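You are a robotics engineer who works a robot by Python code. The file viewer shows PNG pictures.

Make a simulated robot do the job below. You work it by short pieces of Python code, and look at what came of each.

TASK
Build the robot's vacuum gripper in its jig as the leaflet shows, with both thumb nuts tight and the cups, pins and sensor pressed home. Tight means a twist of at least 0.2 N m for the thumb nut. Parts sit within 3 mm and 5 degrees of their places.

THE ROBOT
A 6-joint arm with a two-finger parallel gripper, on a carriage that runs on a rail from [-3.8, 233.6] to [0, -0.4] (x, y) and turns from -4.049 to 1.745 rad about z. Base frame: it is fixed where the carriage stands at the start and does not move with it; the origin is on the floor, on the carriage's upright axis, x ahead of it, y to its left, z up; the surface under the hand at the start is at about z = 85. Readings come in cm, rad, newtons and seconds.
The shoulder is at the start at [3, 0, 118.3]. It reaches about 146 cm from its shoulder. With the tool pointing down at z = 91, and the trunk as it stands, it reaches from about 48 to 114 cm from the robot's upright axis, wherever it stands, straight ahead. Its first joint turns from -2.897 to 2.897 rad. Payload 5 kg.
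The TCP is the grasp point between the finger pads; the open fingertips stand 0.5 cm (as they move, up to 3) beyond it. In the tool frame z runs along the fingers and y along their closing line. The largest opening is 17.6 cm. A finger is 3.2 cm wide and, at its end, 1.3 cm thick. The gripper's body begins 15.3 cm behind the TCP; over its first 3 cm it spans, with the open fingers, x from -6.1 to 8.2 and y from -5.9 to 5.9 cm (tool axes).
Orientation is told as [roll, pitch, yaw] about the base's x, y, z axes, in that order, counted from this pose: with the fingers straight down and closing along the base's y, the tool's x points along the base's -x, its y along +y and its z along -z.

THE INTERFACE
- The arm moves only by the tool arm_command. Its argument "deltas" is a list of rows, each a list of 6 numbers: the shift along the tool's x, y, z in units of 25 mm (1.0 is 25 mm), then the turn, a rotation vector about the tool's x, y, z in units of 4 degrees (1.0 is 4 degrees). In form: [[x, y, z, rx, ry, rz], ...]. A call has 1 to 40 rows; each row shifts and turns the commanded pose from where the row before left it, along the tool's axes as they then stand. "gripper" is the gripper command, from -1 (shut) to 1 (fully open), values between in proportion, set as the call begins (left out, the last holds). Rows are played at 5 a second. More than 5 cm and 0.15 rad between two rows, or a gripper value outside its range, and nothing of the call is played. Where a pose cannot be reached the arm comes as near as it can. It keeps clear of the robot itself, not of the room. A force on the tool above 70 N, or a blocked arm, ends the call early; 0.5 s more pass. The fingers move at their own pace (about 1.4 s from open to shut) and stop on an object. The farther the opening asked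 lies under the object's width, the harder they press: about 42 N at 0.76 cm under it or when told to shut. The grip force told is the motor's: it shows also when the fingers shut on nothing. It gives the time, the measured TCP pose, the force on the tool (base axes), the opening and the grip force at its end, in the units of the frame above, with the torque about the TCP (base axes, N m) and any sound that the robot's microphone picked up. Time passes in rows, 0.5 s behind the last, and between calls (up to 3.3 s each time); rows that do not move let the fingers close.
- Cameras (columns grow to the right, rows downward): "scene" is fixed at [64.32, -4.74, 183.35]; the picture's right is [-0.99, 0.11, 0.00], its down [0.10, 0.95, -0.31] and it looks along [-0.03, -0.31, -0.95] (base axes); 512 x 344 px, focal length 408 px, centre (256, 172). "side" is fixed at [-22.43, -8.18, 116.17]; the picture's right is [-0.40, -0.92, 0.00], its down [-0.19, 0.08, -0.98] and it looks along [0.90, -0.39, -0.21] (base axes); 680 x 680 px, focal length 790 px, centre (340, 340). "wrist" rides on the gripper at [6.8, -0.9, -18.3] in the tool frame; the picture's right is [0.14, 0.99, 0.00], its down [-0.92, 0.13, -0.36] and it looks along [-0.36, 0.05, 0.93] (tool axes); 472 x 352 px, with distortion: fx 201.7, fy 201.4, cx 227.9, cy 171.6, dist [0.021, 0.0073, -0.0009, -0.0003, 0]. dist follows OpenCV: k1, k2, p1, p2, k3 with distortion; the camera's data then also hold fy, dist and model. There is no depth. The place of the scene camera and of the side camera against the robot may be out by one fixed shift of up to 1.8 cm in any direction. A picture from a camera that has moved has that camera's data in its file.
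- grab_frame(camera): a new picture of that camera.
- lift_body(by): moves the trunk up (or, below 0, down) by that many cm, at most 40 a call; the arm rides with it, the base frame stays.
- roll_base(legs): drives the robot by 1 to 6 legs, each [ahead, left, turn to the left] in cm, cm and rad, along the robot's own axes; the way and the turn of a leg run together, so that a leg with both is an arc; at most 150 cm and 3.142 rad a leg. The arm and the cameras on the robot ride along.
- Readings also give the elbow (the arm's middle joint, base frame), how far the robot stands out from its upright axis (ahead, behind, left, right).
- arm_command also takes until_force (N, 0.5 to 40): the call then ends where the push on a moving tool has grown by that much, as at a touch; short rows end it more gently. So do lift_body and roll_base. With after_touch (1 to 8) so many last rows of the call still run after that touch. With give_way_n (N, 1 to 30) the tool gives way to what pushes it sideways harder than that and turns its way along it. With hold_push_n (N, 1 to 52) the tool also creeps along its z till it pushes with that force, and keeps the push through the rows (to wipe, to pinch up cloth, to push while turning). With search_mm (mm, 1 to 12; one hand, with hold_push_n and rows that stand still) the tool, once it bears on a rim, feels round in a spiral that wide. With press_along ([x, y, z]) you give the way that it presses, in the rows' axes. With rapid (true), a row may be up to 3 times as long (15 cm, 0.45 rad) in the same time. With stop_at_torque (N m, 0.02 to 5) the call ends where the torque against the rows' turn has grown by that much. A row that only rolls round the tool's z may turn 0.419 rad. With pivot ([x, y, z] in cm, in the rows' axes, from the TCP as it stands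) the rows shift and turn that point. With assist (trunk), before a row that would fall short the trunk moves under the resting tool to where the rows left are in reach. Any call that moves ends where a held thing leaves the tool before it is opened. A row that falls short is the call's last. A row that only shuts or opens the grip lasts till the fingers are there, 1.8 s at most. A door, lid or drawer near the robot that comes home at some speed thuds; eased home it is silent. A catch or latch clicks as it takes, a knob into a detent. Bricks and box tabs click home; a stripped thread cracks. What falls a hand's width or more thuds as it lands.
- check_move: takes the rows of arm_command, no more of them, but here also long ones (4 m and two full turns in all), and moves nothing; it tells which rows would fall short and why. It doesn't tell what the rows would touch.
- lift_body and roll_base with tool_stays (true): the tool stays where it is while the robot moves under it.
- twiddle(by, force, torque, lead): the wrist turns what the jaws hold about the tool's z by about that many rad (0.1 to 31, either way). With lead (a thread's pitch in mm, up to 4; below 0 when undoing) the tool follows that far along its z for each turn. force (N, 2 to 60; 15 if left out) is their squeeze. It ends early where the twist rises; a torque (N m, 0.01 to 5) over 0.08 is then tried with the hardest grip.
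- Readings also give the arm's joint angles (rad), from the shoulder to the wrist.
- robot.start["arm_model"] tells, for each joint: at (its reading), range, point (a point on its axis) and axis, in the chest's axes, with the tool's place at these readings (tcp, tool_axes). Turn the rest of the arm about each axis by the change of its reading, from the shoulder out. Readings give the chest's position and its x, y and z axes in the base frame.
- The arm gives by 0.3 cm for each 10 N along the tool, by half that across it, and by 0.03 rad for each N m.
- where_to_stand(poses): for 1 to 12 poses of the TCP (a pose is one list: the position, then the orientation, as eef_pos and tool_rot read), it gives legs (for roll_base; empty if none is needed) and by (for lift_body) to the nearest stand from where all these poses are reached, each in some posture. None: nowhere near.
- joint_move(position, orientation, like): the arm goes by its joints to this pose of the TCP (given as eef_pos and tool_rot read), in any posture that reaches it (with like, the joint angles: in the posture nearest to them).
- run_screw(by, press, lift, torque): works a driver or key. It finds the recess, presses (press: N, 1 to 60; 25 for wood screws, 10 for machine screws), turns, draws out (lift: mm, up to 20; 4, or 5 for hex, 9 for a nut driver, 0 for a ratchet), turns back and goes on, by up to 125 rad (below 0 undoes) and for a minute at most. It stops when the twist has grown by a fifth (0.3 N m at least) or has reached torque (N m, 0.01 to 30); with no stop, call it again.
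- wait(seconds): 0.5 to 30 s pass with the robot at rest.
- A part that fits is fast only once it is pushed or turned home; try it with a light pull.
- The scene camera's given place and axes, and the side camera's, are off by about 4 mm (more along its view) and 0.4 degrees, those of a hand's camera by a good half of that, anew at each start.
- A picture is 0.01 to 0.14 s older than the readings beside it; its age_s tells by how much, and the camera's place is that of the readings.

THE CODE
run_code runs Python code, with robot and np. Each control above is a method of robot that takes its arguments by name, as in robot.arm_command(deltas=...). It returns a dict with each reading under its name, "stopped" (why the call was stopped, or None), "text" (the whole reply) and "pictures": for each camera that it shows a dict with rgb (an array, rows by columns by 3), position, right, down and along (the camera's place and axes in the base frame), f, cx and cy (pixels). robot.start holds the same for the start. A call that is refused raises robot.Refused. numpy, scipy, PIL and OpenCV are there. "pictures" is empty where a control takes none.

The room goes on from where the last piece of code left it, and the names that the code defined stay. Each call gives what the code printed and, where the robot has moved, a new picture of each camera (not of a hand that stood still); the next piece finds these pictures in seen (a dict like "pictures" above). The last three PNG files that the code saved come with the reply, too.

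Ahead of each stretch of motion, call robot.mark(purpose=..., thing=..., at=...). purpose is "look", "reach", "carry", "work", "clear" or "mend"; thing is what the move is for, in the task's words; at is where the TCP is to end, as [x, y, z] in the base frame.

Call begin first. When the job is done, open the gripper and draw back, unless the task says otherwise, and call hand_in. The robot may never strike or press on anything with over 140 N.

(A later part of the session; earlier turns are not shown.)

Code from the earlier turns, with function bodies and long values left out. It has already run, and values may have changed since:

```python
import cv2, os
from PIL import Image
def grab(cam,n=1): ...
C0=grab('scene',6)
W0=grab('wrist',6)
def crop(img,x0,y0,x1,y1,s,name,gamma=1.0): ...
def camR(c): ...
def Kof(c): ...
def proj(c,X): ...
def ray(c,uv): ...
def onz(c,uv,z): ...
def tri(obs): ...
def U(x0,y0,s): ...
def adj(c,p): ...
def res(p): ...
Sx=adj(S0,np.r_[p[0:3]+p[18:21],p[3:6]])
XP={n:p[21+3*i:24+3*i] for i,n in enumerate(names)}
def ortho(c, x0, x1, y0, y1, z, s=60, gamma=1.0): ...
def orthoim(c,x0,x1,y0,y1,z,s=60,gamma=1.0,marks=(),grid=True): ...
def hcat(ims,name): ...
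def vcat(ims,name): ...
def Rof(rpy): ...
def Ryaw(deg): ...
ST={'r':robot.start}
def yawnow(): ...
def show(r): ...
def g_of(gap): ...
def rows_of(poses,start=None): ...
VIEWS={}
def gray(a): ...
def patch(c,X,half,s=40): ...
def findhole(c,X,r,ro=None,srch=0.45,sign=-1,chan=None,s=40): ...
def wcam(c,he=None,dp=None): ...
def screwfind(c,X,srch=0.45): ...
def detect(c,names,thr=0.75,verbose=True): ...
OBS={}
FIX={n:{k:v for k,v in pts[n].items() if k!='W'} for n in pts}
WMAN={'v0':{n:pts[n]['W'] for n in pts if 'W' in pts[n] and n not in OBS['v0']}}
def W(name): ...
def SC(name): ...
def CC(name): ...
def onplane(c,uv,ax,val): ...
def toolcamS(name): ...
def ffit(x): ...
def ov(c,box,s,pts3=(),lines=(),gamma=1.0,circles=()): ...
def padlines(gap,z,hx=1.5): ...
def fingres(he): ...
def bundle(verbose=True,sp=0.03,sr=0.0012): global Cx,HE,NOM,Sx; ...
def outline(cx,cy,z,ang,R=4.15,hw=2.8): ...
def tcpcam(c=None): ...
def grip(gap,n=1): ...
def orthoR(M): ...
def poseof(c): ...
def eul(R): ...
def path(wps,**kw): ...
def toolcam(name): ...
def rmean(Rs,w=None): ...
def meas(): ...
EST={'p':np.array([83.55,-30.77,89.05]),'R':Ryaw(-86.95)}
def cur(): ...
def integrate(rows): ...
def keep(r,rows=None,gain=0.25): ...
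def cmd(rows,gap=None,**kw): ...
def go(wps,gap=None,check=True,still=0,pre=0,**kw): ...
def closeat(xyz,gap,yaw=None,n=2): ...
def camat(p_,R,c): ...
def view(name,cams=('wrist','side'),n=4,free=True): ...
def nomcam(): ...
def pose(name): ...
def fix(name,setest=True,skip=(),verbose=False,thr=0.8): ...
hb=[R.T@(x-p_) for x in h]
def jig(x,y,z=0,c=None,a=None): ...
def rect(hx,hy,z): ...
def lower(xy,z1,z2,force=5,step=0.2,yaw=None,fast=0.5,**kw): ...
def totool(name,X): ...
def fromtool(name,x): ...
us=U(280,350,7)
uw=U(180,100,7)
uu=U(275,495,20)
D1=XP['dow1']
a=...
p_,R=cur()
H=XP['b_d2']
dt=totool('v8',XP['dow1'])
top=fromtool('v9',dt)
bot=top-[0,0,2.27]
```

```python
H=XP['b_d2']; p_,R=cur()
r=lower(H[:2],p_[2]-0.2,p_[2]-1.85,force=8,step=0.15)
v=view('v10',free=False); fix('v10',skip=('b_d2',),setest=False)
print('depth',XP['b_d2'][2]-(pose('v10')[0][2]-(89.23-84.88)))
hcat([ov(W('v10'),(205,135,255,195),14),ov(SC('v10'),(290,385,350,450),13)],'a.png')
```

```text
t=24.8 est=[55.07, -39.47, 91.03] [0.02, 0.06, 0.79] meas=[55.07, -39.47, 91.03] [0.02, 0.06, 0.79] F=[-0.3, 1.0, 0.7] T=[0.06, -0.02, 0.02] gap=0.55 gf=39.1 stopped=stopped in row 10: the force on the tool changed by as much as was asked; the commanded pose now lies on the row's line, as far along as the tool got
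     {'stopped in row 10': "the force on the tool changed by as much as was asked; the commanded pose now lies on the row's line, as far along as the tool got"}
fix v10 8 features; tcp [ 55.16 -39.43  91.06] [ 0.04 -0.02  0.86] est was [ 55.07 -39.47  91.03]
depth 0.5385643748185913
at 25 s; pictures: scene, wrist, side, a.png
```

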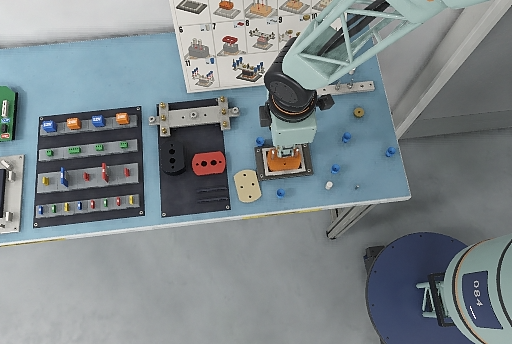

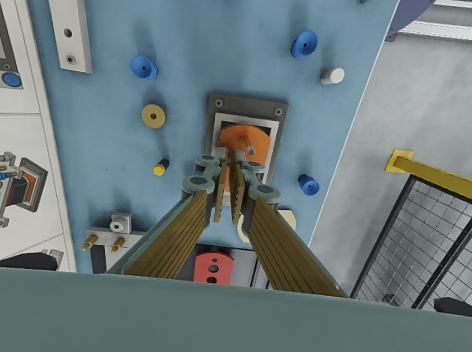

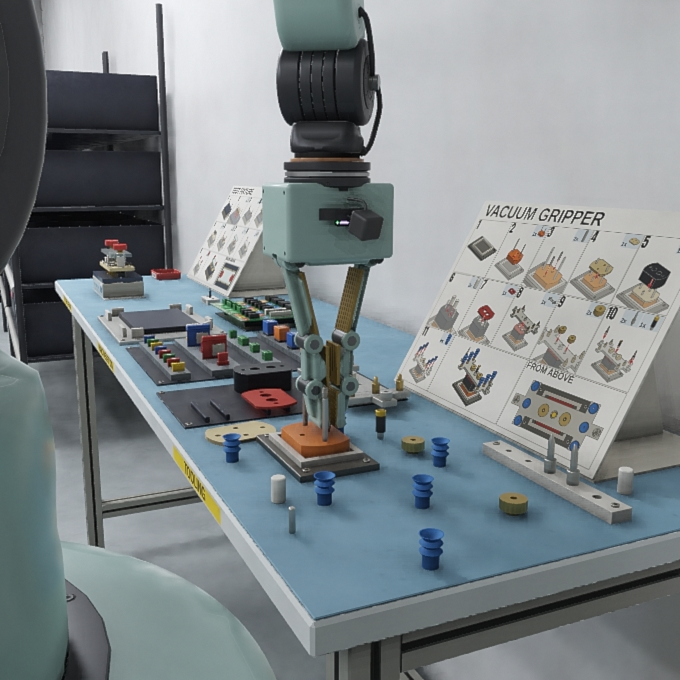

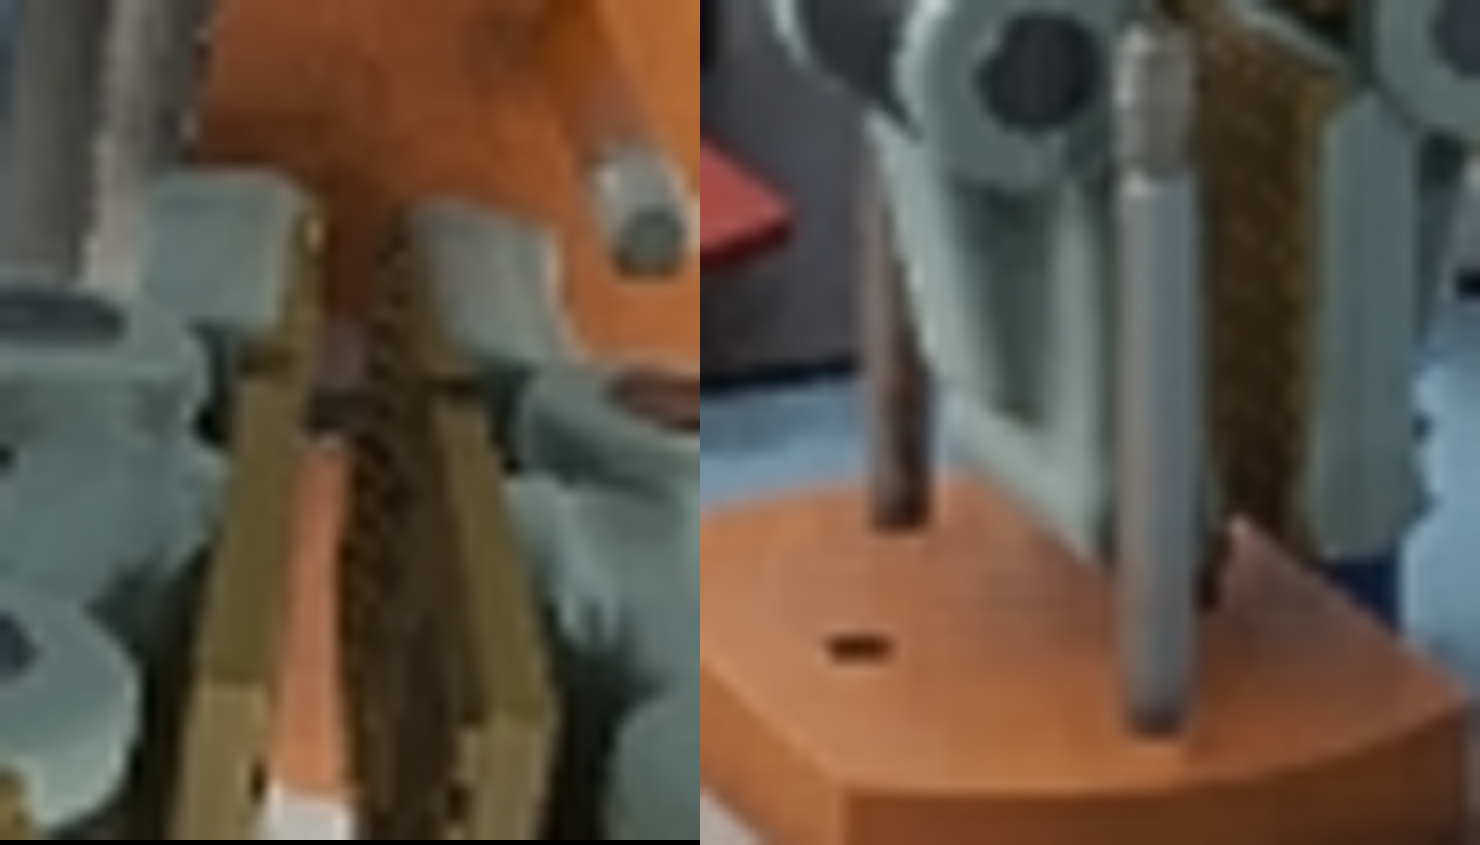

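```python
robot.mark(purpose='work',thing='press first dowel pin home',at=[H[0],H[1],90.5])
r=cmd([[0.]*6]*6,hold_push_n=25)
print(r['text'])
v=view('v11',free=False); fix('v11',skip=('b_d2',),setest=False)
print('depth',XP['b_d2'][2]-(pose('v11')[0][2]-(89.23-84.88)))
hcat([ov(W('v11'),(205,135,255,195),14),ov(SC('v11'),(290,385,350,450),13)],'a.png')
```

```text
t=26.1 est=[55.18, -39.51, 91.01] [0.18, -0.07, 0.79] meas=[55.18, -39.51, 91.01] [0.19, -0.08, 0.79] F=[-0.4, 5.3, 23.4] T=[0.16, 0.04, -0.02] gap=0.55 gf=39.5 stopped=None
     {'mean force': [-0.45, 4.39, 20.16]}
time: 26.1
eef_pos: [55.03, -39.52, 90.98]
tool_rot: [0.004, -0.001, 0.013]
wrist_force: [-0.4, 5.3, 23.4]
mean force: [-0.45, 4.39, 20.16]
ft_torque: [0.16, 0.04, -0.02]
finger_gap: 0.55
gripper_force: 39.5
joint angles: [0.651, 0.674, 0.0, 2.091, 0.007, 0.38, -0.67]
elbow: [38.04, -26.68, 166.55]
joints allow a turn about the tool's z of: [3.665, -2.269]
trunk travel left (down, up): [-15.0, 20.0]
robot x, y, heading: [0.35, -0.04, -0.006]
stands out: [62.2, 24.7, 256.8, 46.5]
chest position: [-0.05, 0.1, 118.32]
chest axes: [[1.0, 0.0, 0.0005], [0.0, 1.0, -0.0005], [-0.0005, 0.0005, 1.0]]
fix v11 8 features; tcp [ 55.17 -39.48  91.  ] [ 0.19 -0.09  0.86] est was [ 55.18 -39.51  91.01]
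depth 0.5930121271318853
at 26 s; pictures: scene, wrist, side, a.png
```

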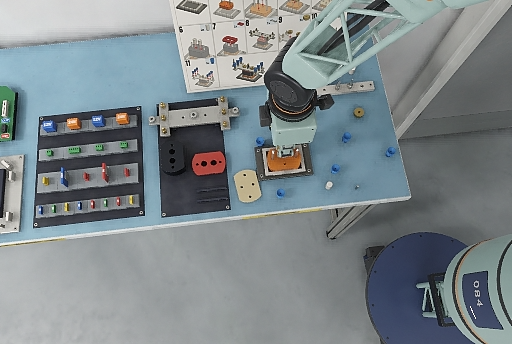

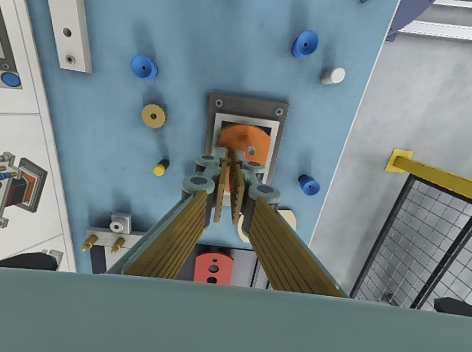

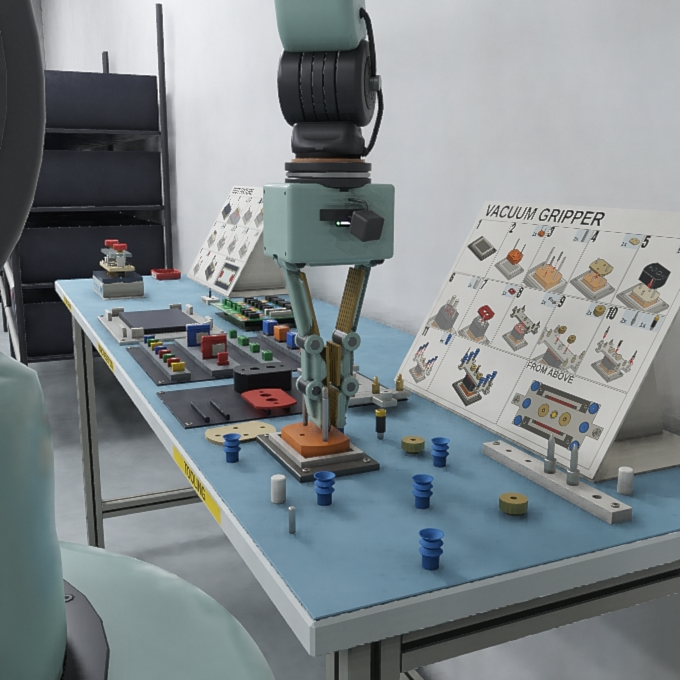

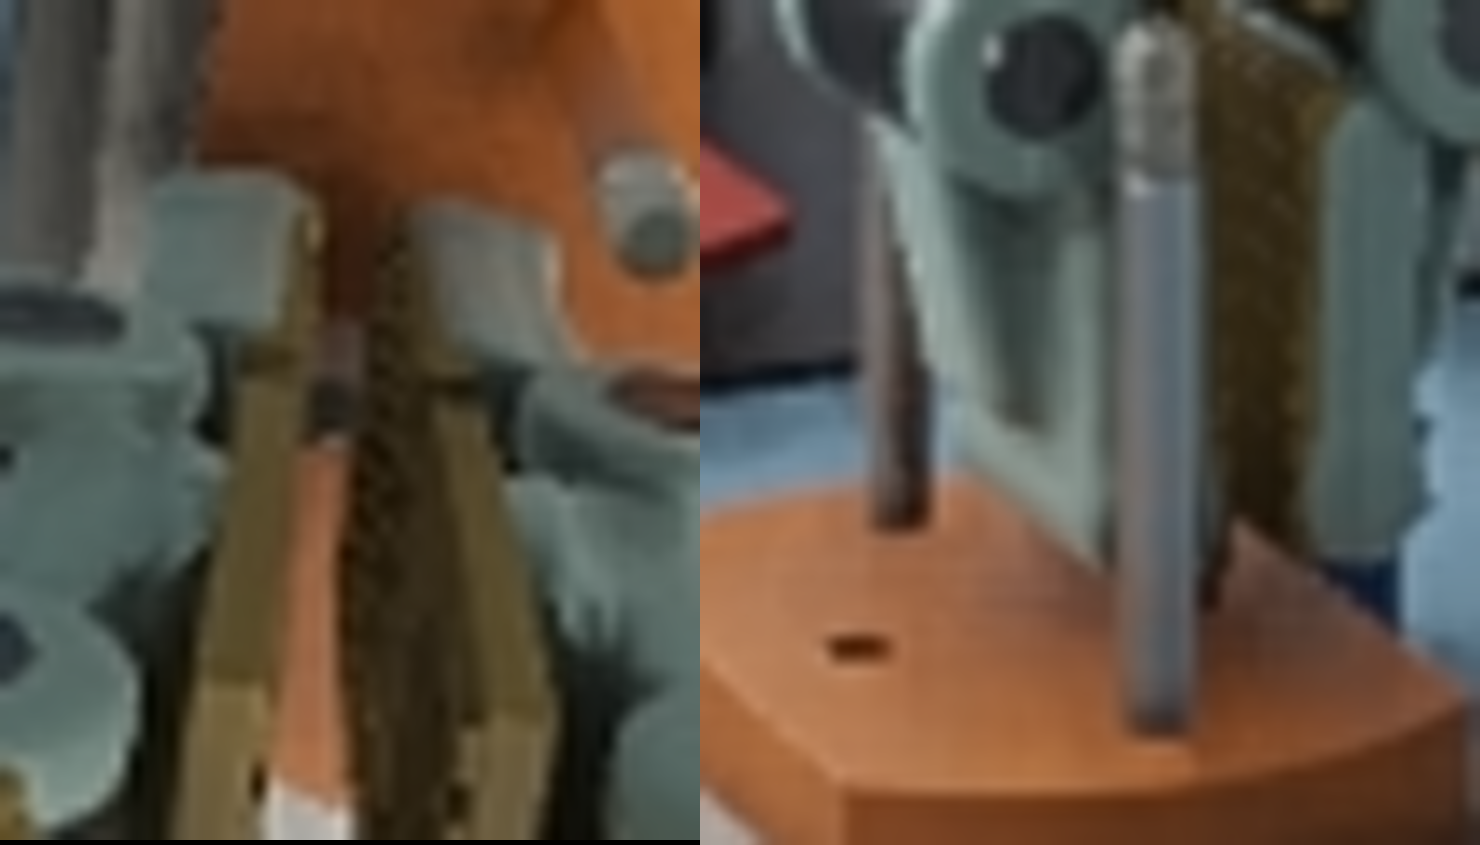

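```python
H_=cv2.getPerspectiveTransform(np.float32([[390+345/4,190+118/4],[390+45/4,190+745/4],[390+795/4,190+1118/4],[390+1093/4,190+505/4]]),np.float32([[50,50],[50,1100],[1550,1100],[1550,400]]))
Sm=np.mean([VIEWS[k]['side']['rgb'] for k in VIEWS if 'side' in VIEWS[k]],0)
M=np.array([[2.0,0,-2*670],[0,2.0,-2*130],[0,0,1]])@H_
out=cv2.warpPerspective(Sm.astype(np.float32),M,(1780,560),flags=cv2.INTER_LANCZOS4)
out=np.clip((out-60)*1.5,0,255)
Image.fromarray(out.astype(np.uint8)).save('a.png')
crop(C0['rgb'],235,0,350,25,14,'b.png')
crop(W0['rgb'],85,0,150,100,12,'c.png')
```

```text
at 26 s; pictures: a.png, b.png, c.png
```

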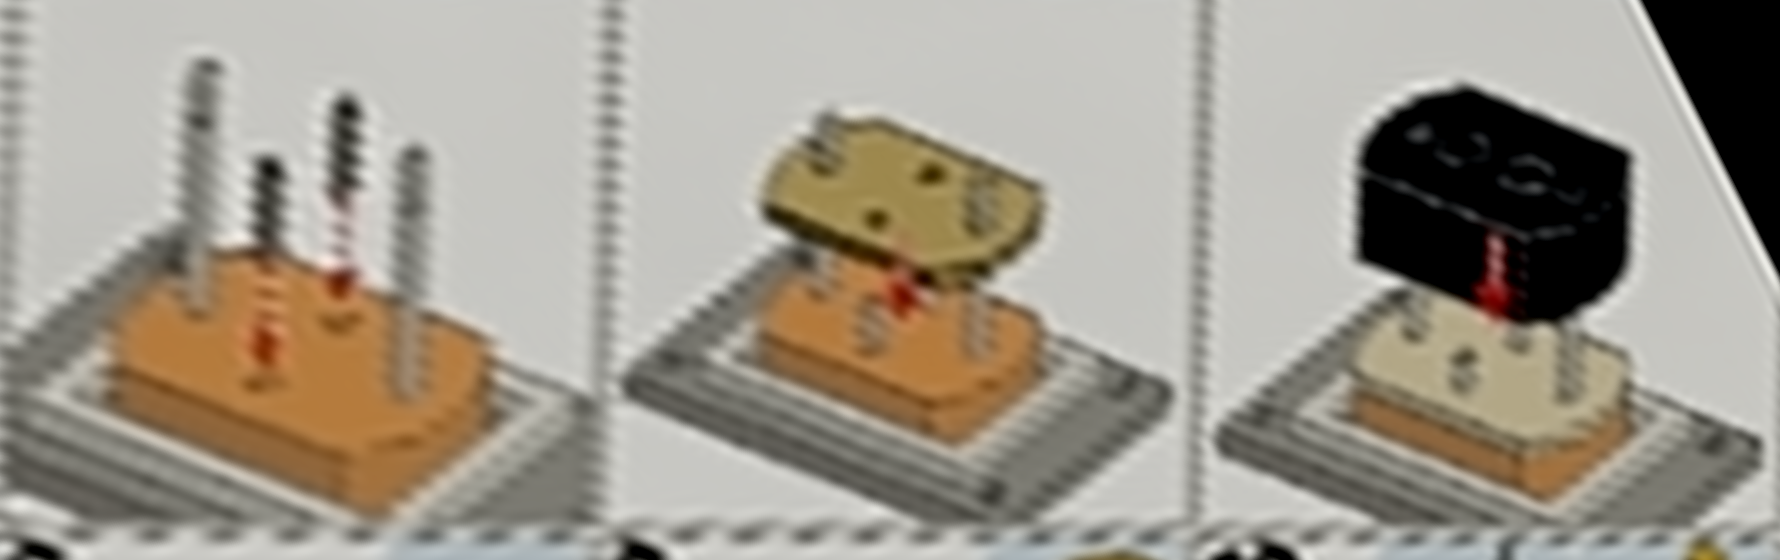

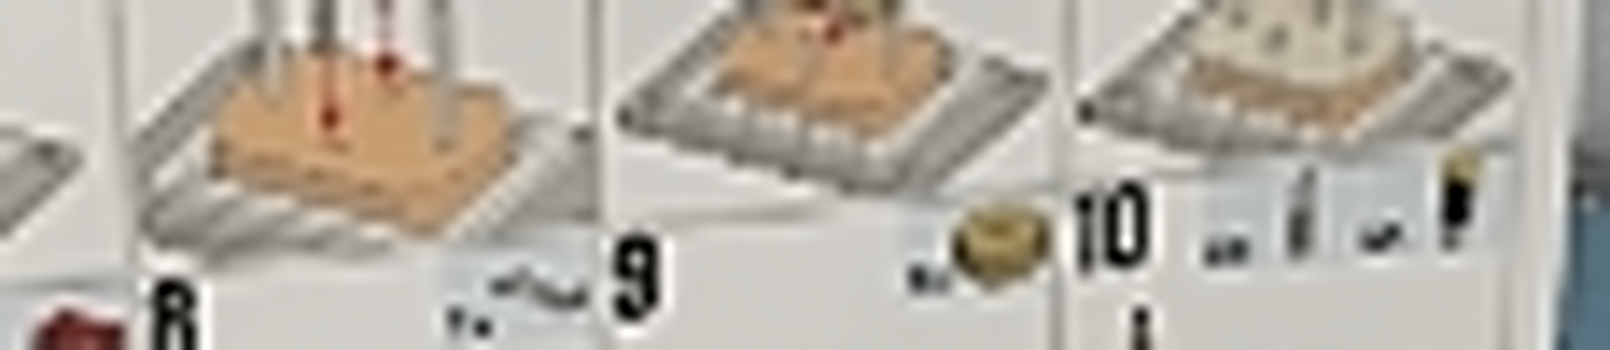

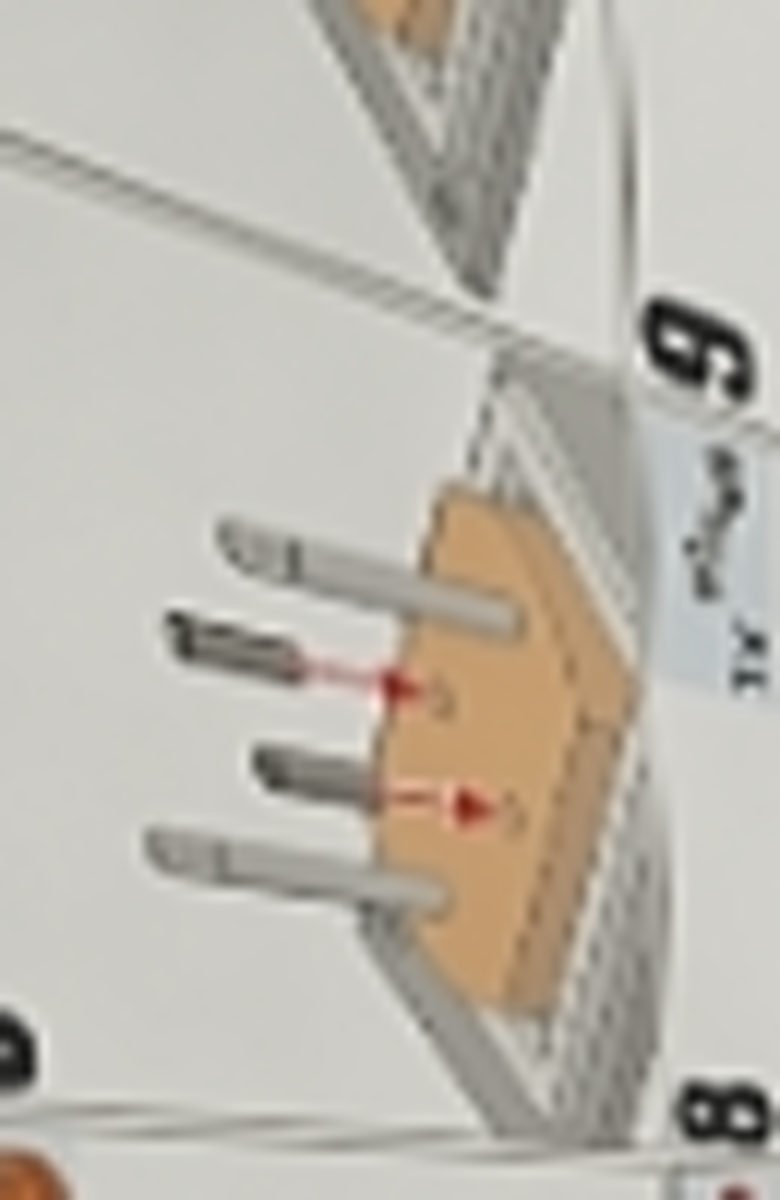

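```python
r=cmd([[0.]*6]*5,hold_push_n=38)
v=view('v12',free=False); fix('v12',skip=('b_d2',),setest=False)
print('depth',XP['b_d2'][2]-(pose('v12')[0][2]-(89.23-84.88)))
Fz=r['wrist_force'][2]
up=Fz*0.03+0.15
r=cmd([[0,0,-up/3/2.5,0,0,0]]*3+[[0.]*6]*3)
EST['p'],EST['R']=meas()
v=view('v13',free=False); fix('v13',skip=('b_d2',),setest=False)
hcat([ov(W('v12'),(205,135,255,195),12),ov(W('v13'),(205,135,255,195),12)],'a.png')
hcat([ov(SC('v12'),(290,385,350,450),12),ov(SC('v13'),(290,385,350,450),12)],'b.png')
```

```text
t=27.4 est=[55.19, -39.42, 90.28] [0.11, -0.11, 0.77] meas=[55.19, -39.42, 90.28] [0.11, -0.11, 0.77] F=[-0.7, 5.9, 35.1] T=[0.09, 0.02, -0.03] gap=0.55 gf=39.7 stopped=None
     {'mean force': [-0.16, 5.39, 27.57]}
fix v12 7 features; tcp [ 55.16 -39.45  90.29] [ 0.06 -0.09  0.79] est was [ 55.19 -39.42  90.28]
depth 1.305877915393296
t=28.6 est=[55.18, -39.42, 91.48] [0.11, -0.11, 0.77] meas=[55.19, -39.42, 90.28] [0.11, -0.1, 0.78] F=[0.0, 3.6, 4.8] T=[0.09, -0.02, -0.02] gap=0.55 gf=39.4 stopped=None
     {'mean force': [0.92, 4.38, 5.58]}
fix v13 7 features; tcp [ 55.17 -39.44  90.29] [ 0.06 -0.06  0.82] est was [ 55.19 -39.42  90.28]
at 29 s; pictures: scene, wrist, side, a.png, b.png
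```

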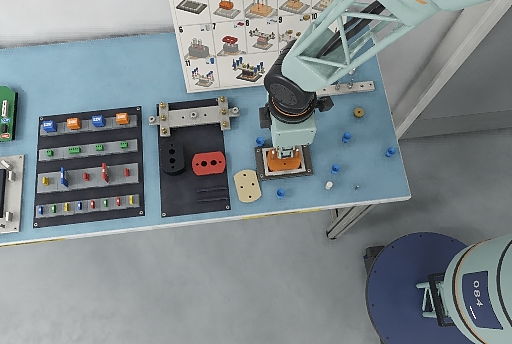

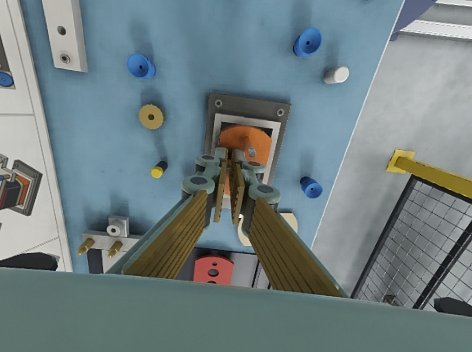

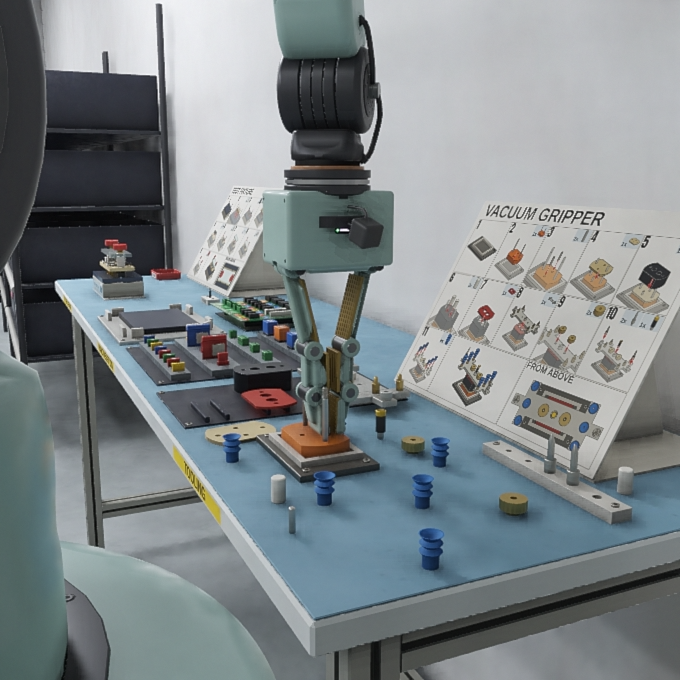

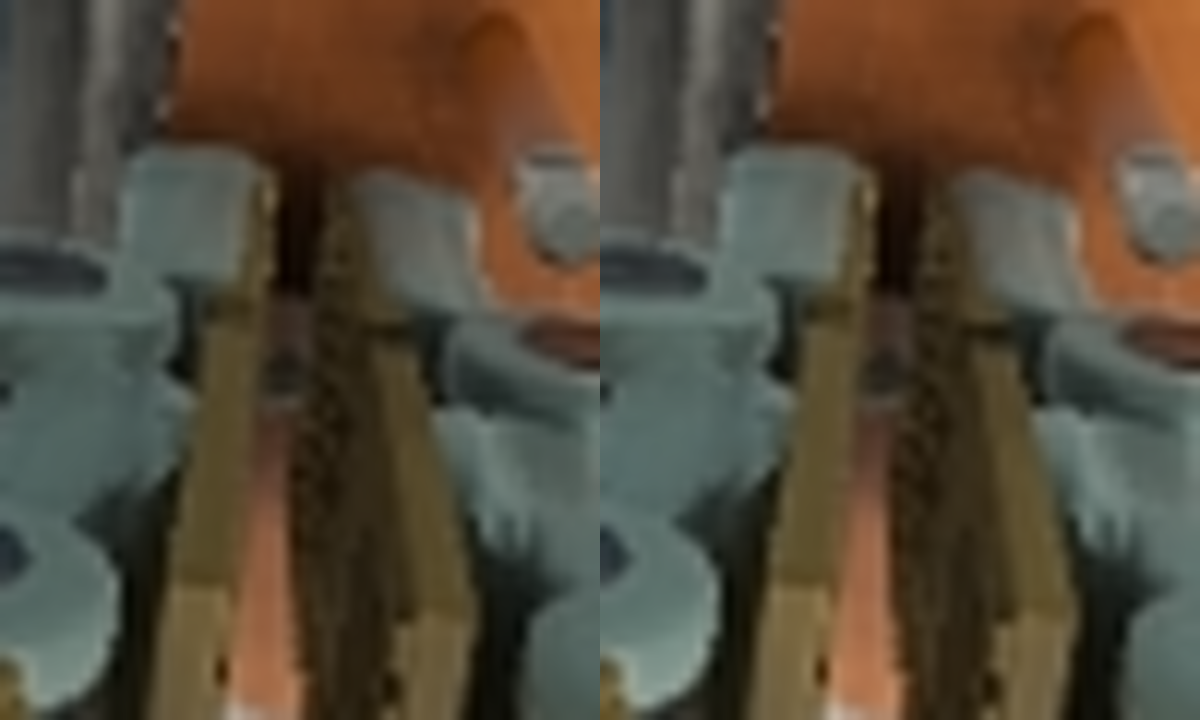

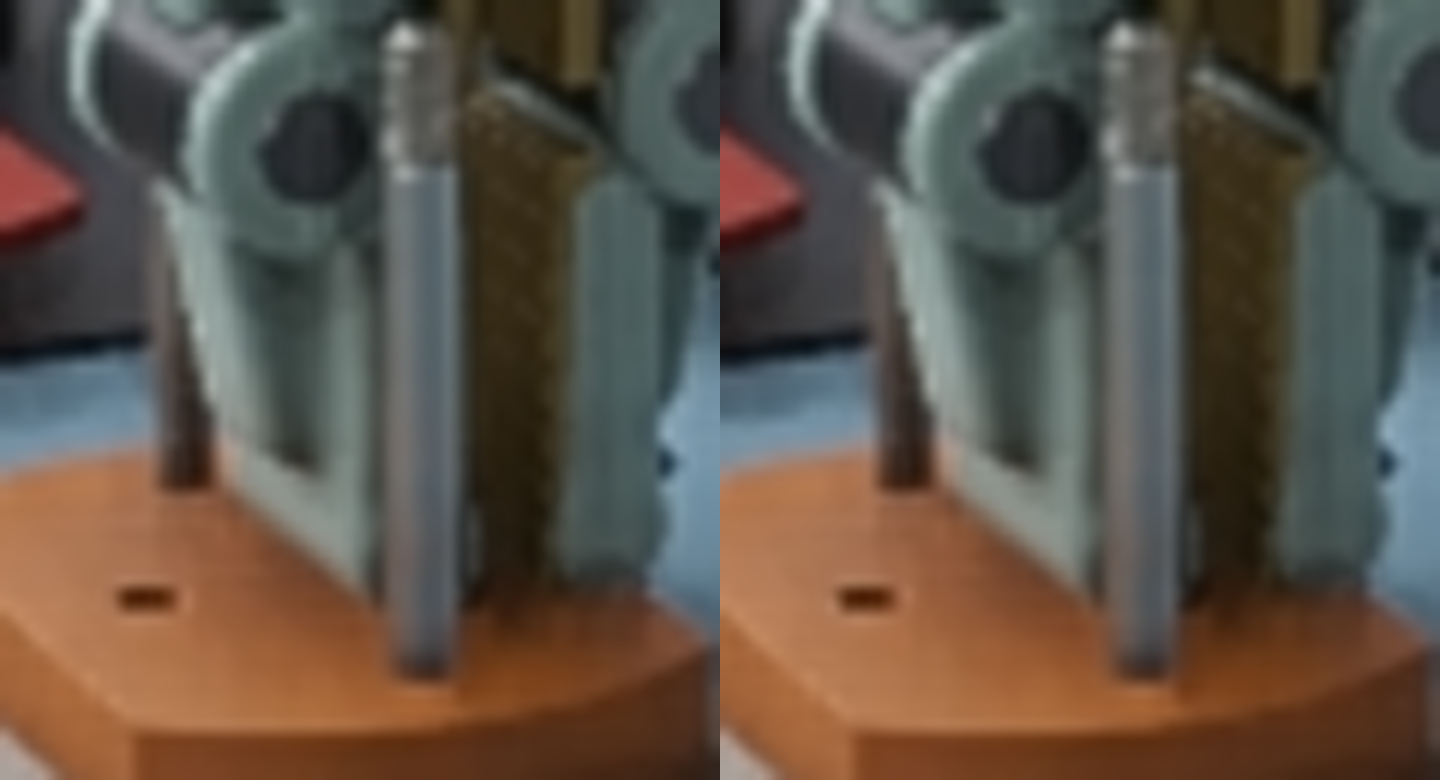

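```python
r=cmd([[0,0,-0.2/2.5,0,0,0]]*2+[[0.]*6]*3)
EST['p'],EST['R']=meas()
v=view('v14',free=False); fix('v14',skip=('b_d2',),setest=False)
hcat([ov(W('v13'),(205,135,255,195),12),ov(W('v14'),(205,135,255,195),12)],'a.png')
```

```text
t=29.7 est=[55.19, -39.42, 90.68] [0.11, -0.1, 0.78] meas=[55.24, -39.5, 90.5] [0.22, -0.05, 0.77] F=[2.4, 4.2, -1.6] T=[0.14, -0.07, 0.01] gap=0.55 gf=39.3 stopped=None
     {'mean force': [1.49, 3.7, -0.86]}
fix v14 7 features; tcp [ 55.18 -39.46  90.51] [ 0.22 -0.02  0.81] est was [ 55.24 -39.5   90.5 ]
at 30 s; pictures: scene, wrist, side, a.png
```

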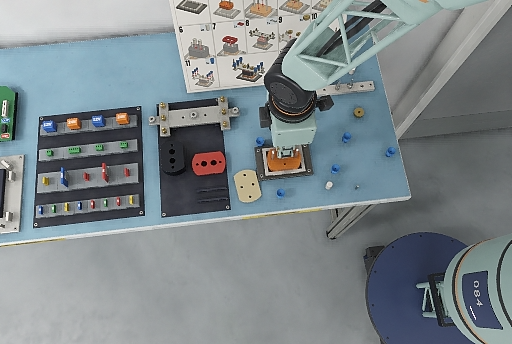

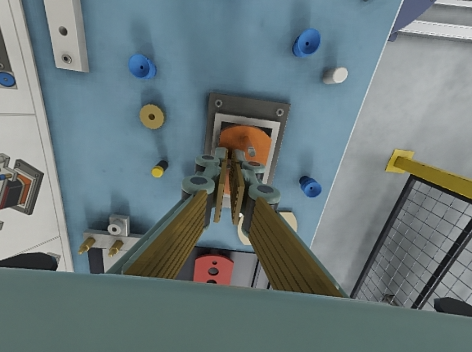

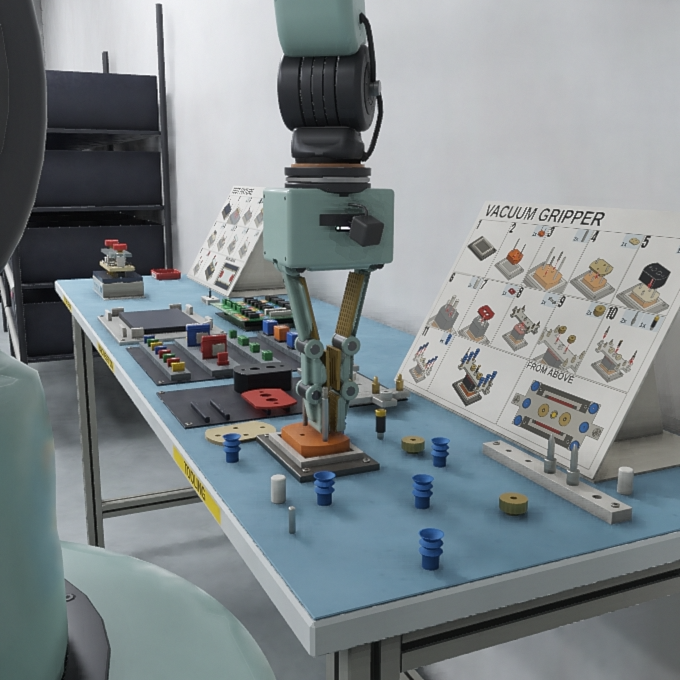

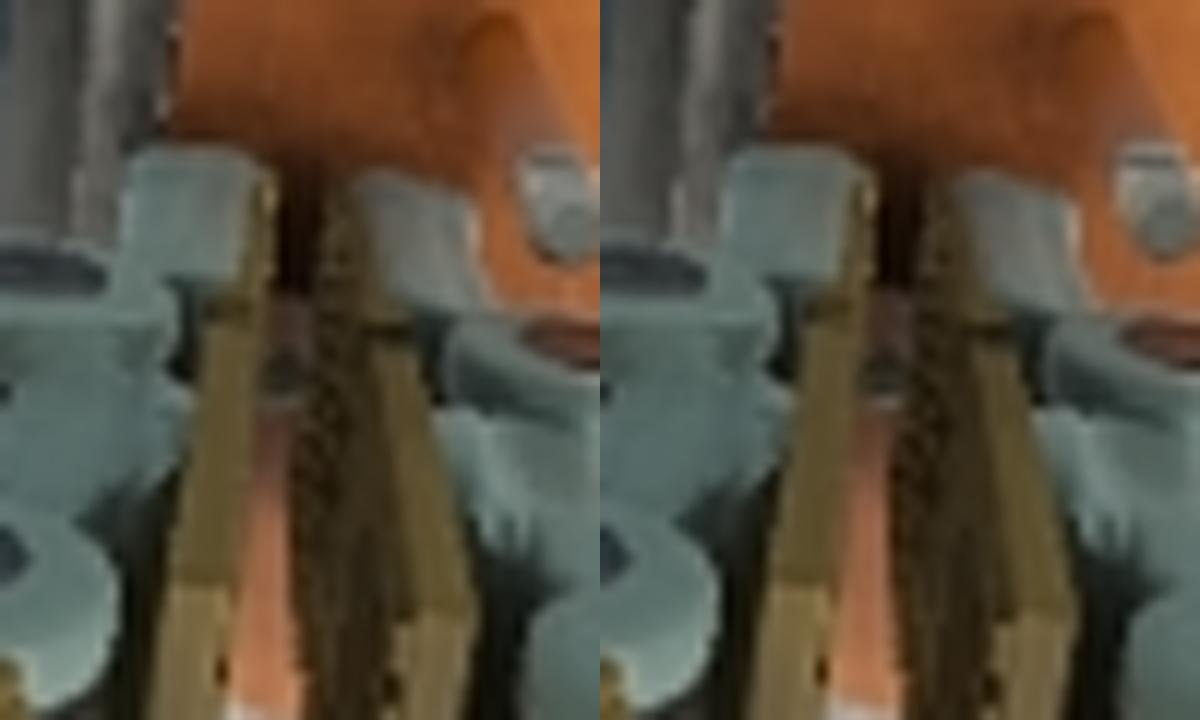

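```python
EST['p']=pose('v14')[0]+[-0.02,-0.055,0.03]; EST['R']=rmean([EST['R'],Ryaw(0.82)])
H=XP['b_d2']
r=cmd(rows_of([(np.array([H[0]-0.02,H[1]-0.01,90.38]),Ryaw(0.83)),(np.array([H[0]-0.02,H[1]-0.01,90.29]),Ryaw(0.83))]))
r=go([(H[0],H[1],92.6,0.83)],gap=1.2,pre=1,v=8)
v=view('v15'); fix('v15',skip=('b_d2',))
hcat([ov(W('v15'),(205,135,255,195),12,circles=[(np.r_[H[:2],89.0],0.28)]),ov(SC('v15'),(290,385,350,450),12,circles=[(np.r_[H[:2],89.0],0.28)])],'a.png')
```

```text
t=30.2 est=[55.22, -39.38, 90.33] [-0.01, 0.01, 0.83] meas=[55.22, -39.34, 90.46] [-0.03, 0.04, 0.83] F=[1.0, 1.0, 0.1] T=[0.03, -0.02, -0.02] gap=0.55 gf=39.6 stopped=None
t=32.0 est=[55.26, -39.37, 92.58] [-0.11, 0.04, 0.83] meas=[55.3, -39.32, 92.52] [-0.44, 0.15, 0.84] F=[-0.2, -0.2, 0.1] T=[-0.02, 0.04, 0.0] gap=1.21 gf=0.0 stopped=None
fix v15 11 features; tcp [ 55.32 -39.35  92.59] [-0.3   0.1   0.84] est was [ 55.26 -39.37  92.58]
at 32 s; pictures: scene, wrist, side, a.png
```

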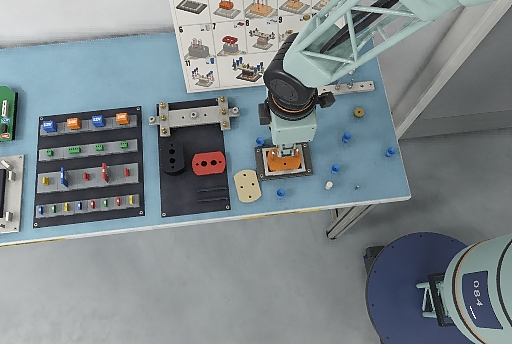

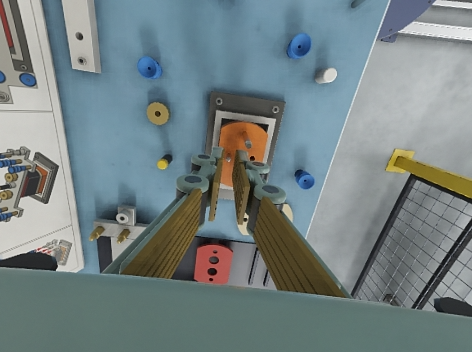

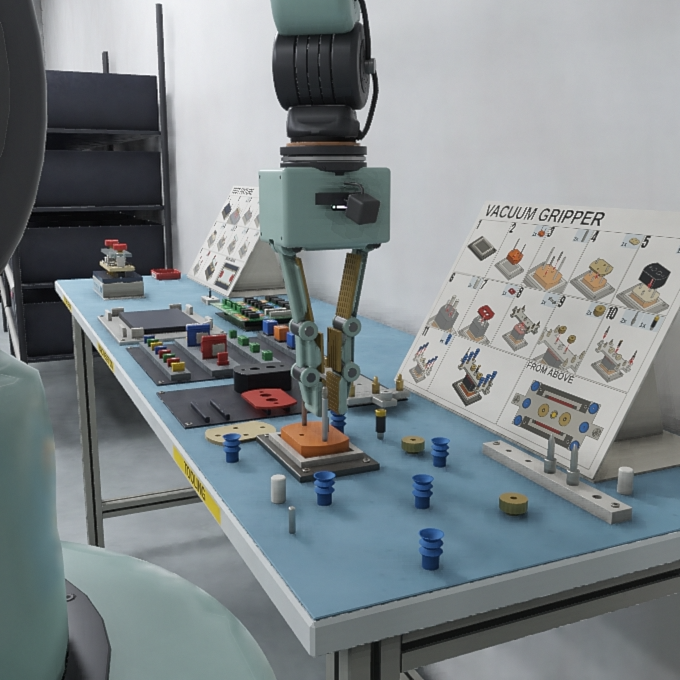

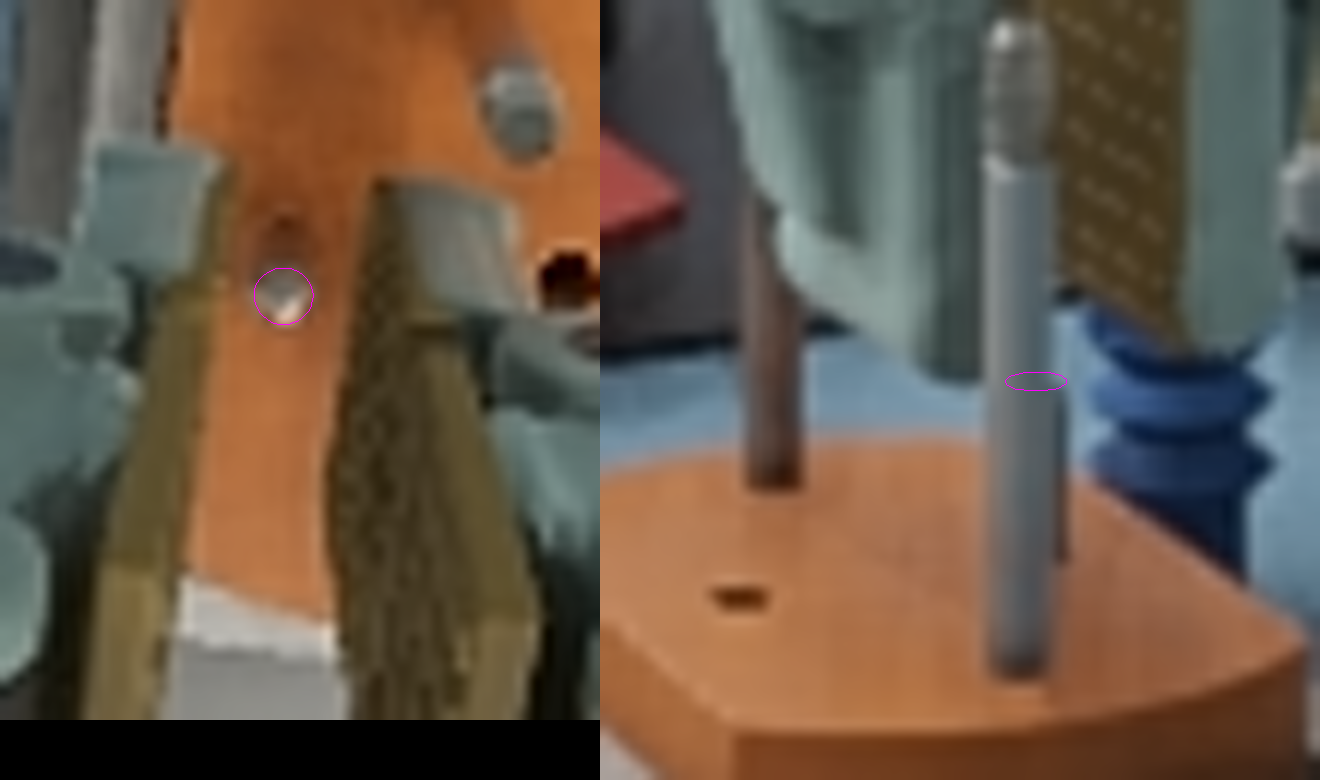

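```python
p_,R=cur()
rows=[[0.]*6]+rows_of([(np.array([H[0],H[1]+0.0,z]),Ryaw(0.83)) for z in np.arange(92.35,90.0,-0.25)])
r=cmd(rows,gap=0,until_force=40)
v=view('v16',free=False); fix('v16',skip=('b_d2',),setest=False)
hcat([ov(SC('v15'),(290,385,350,450),12,circles=[(np.r_[H[:2],89.0],0.28)]),ov(SC('v16'),(290,385,350,450),12,circles=[(np.r_[H[:2],89.0],0.28)])],'a.png')
```

```text
t=35.1 est=[55.22, -39.38, 91.78] [0.08, 0.05, 0.87] meas=[55.22, -39.38, 91.78] [0.08, 0.06, 0.87] F=[-0.3, 0.1, 6.7] T=[0.05, -0.01, 0.03] gap=0.0 gf=30.2 stopped=stopped in row 11: the force on the tool changed by as much as was asked; the commanded pose now lies on the row's line, as far along as the tool got
     {'stopped in row 11': "the force on the tool changed by as much as was asked; the commanded pose now lies on the row's line, as far along as the tool got"}
fix v16 8 features; tcp [ 55.24 -39.46  91.76] [0.04 0.03 0.86] est was [ 55.22 -39.38  91.78]
at 35 s; pictures: scene, wrist, side, a.png
```

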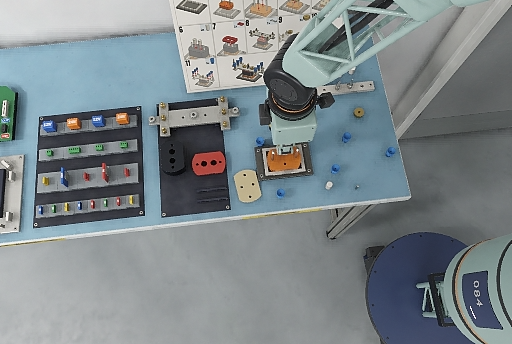

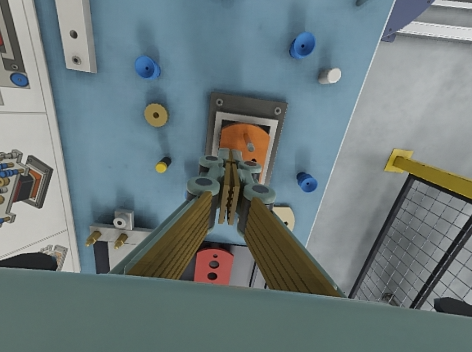

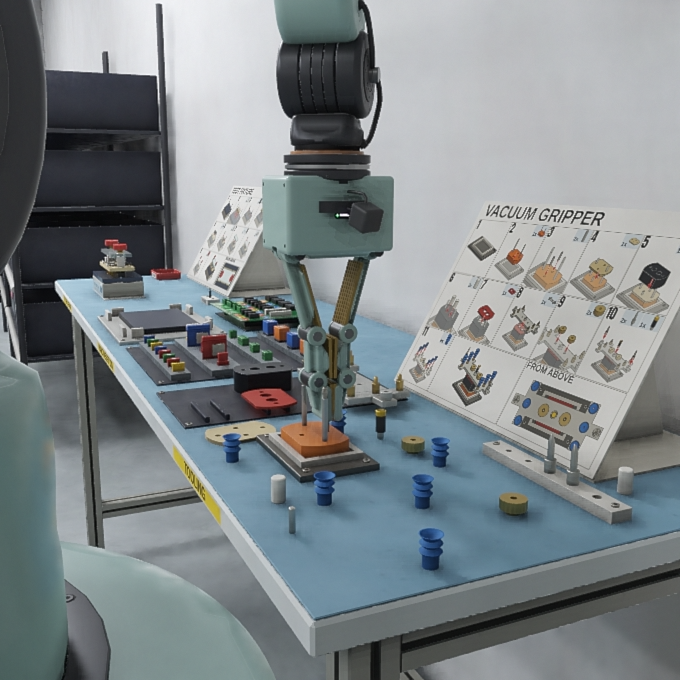

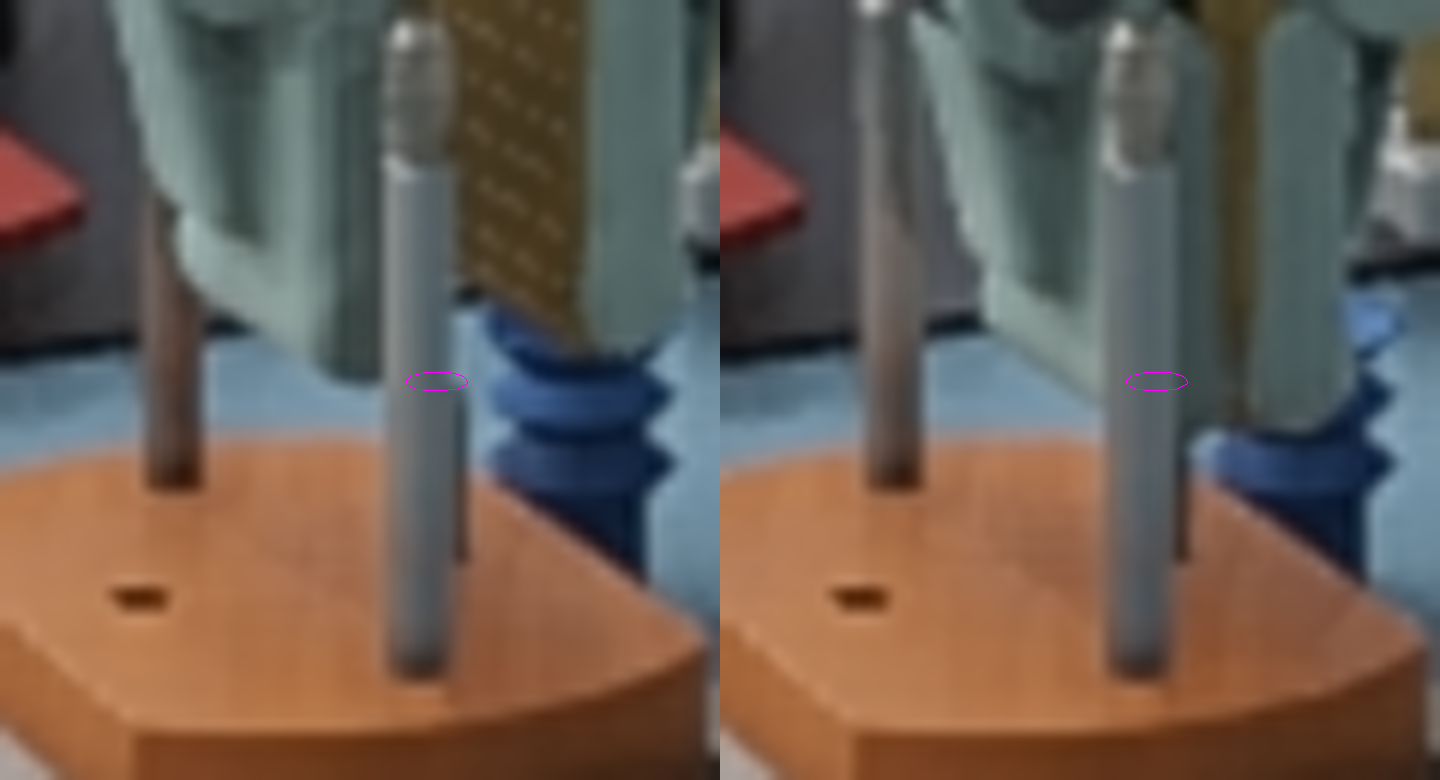

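```python
EST['p']=pose('v16')[0]-[0,0,0.22]; EST['R']=rmean([EST['R'],Ryaw(0.83)])
p_,R=cur(); D2=XP['dow2']
robot.mark(purpose='reach',thing='second dowel pin',at=[D2[0],D2[1],89.2])
r=go([(p_[0],p_[1],98.0,0.83),(D2[0],D2[1],97.0,0.83),(D2[0],D2[1],90.8,0.83)],gap=1.5,v=18,blend=3.0,pre=0)
v=view('v17',('wrist','side','scene')); fix('v17',verbose=True)
hcat([ov(W('v17'),(205,135,255,195),12,circles=[(XP['dow2'],0.28)]),ov(SC('v17'),(260,460,330,545),9,circles=[(XP['dow2'],0.28)])],'a.png')
hcat([ov(SC('v15'),(290,385,350,450),12,circles=[(np.r_[H[:2],89.0],0.28)]),ov(SC('v17'),(290,385,350,450),12,circles=[(np.r_[H[:2],89.0],0.28)])],'b.png')
```

```text
t=37.9 est=[38.15, -29.08, 90.85] [0.01, 0.02, 0.83] meas=[38.16, -29.04, 91.01] [0.03, 0.07, 0.81] F=[0.6, 1.2, -0.2] T=[0.01, -0.03, -0.01] gap=1.48 gf=0.1 stopped=None
rms 0.51 fing 0.84 HE [-0.141  -0.0858 -0.0345  0.0021  0.0004 -0.0008] +- [0.0325 0.0279 0.0441 0.0011 0.0011 0.0011]
DP {'v16': [0.0047, -0.0639, -0.0218, -0.0006, -0.0003, -0.0002], 'v17': [0.0386, -0.0075, 0.0215, -0.0001, -0.0007, -0.0]}
fix v17 3 features; tcp [ 38.2  -29.07  90.96] [0.02 0.01 0.82] est was [ 38.15 -29.08  90.85]
at 38 s; pictures: scene, wrist, side, a.png, b.png
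```

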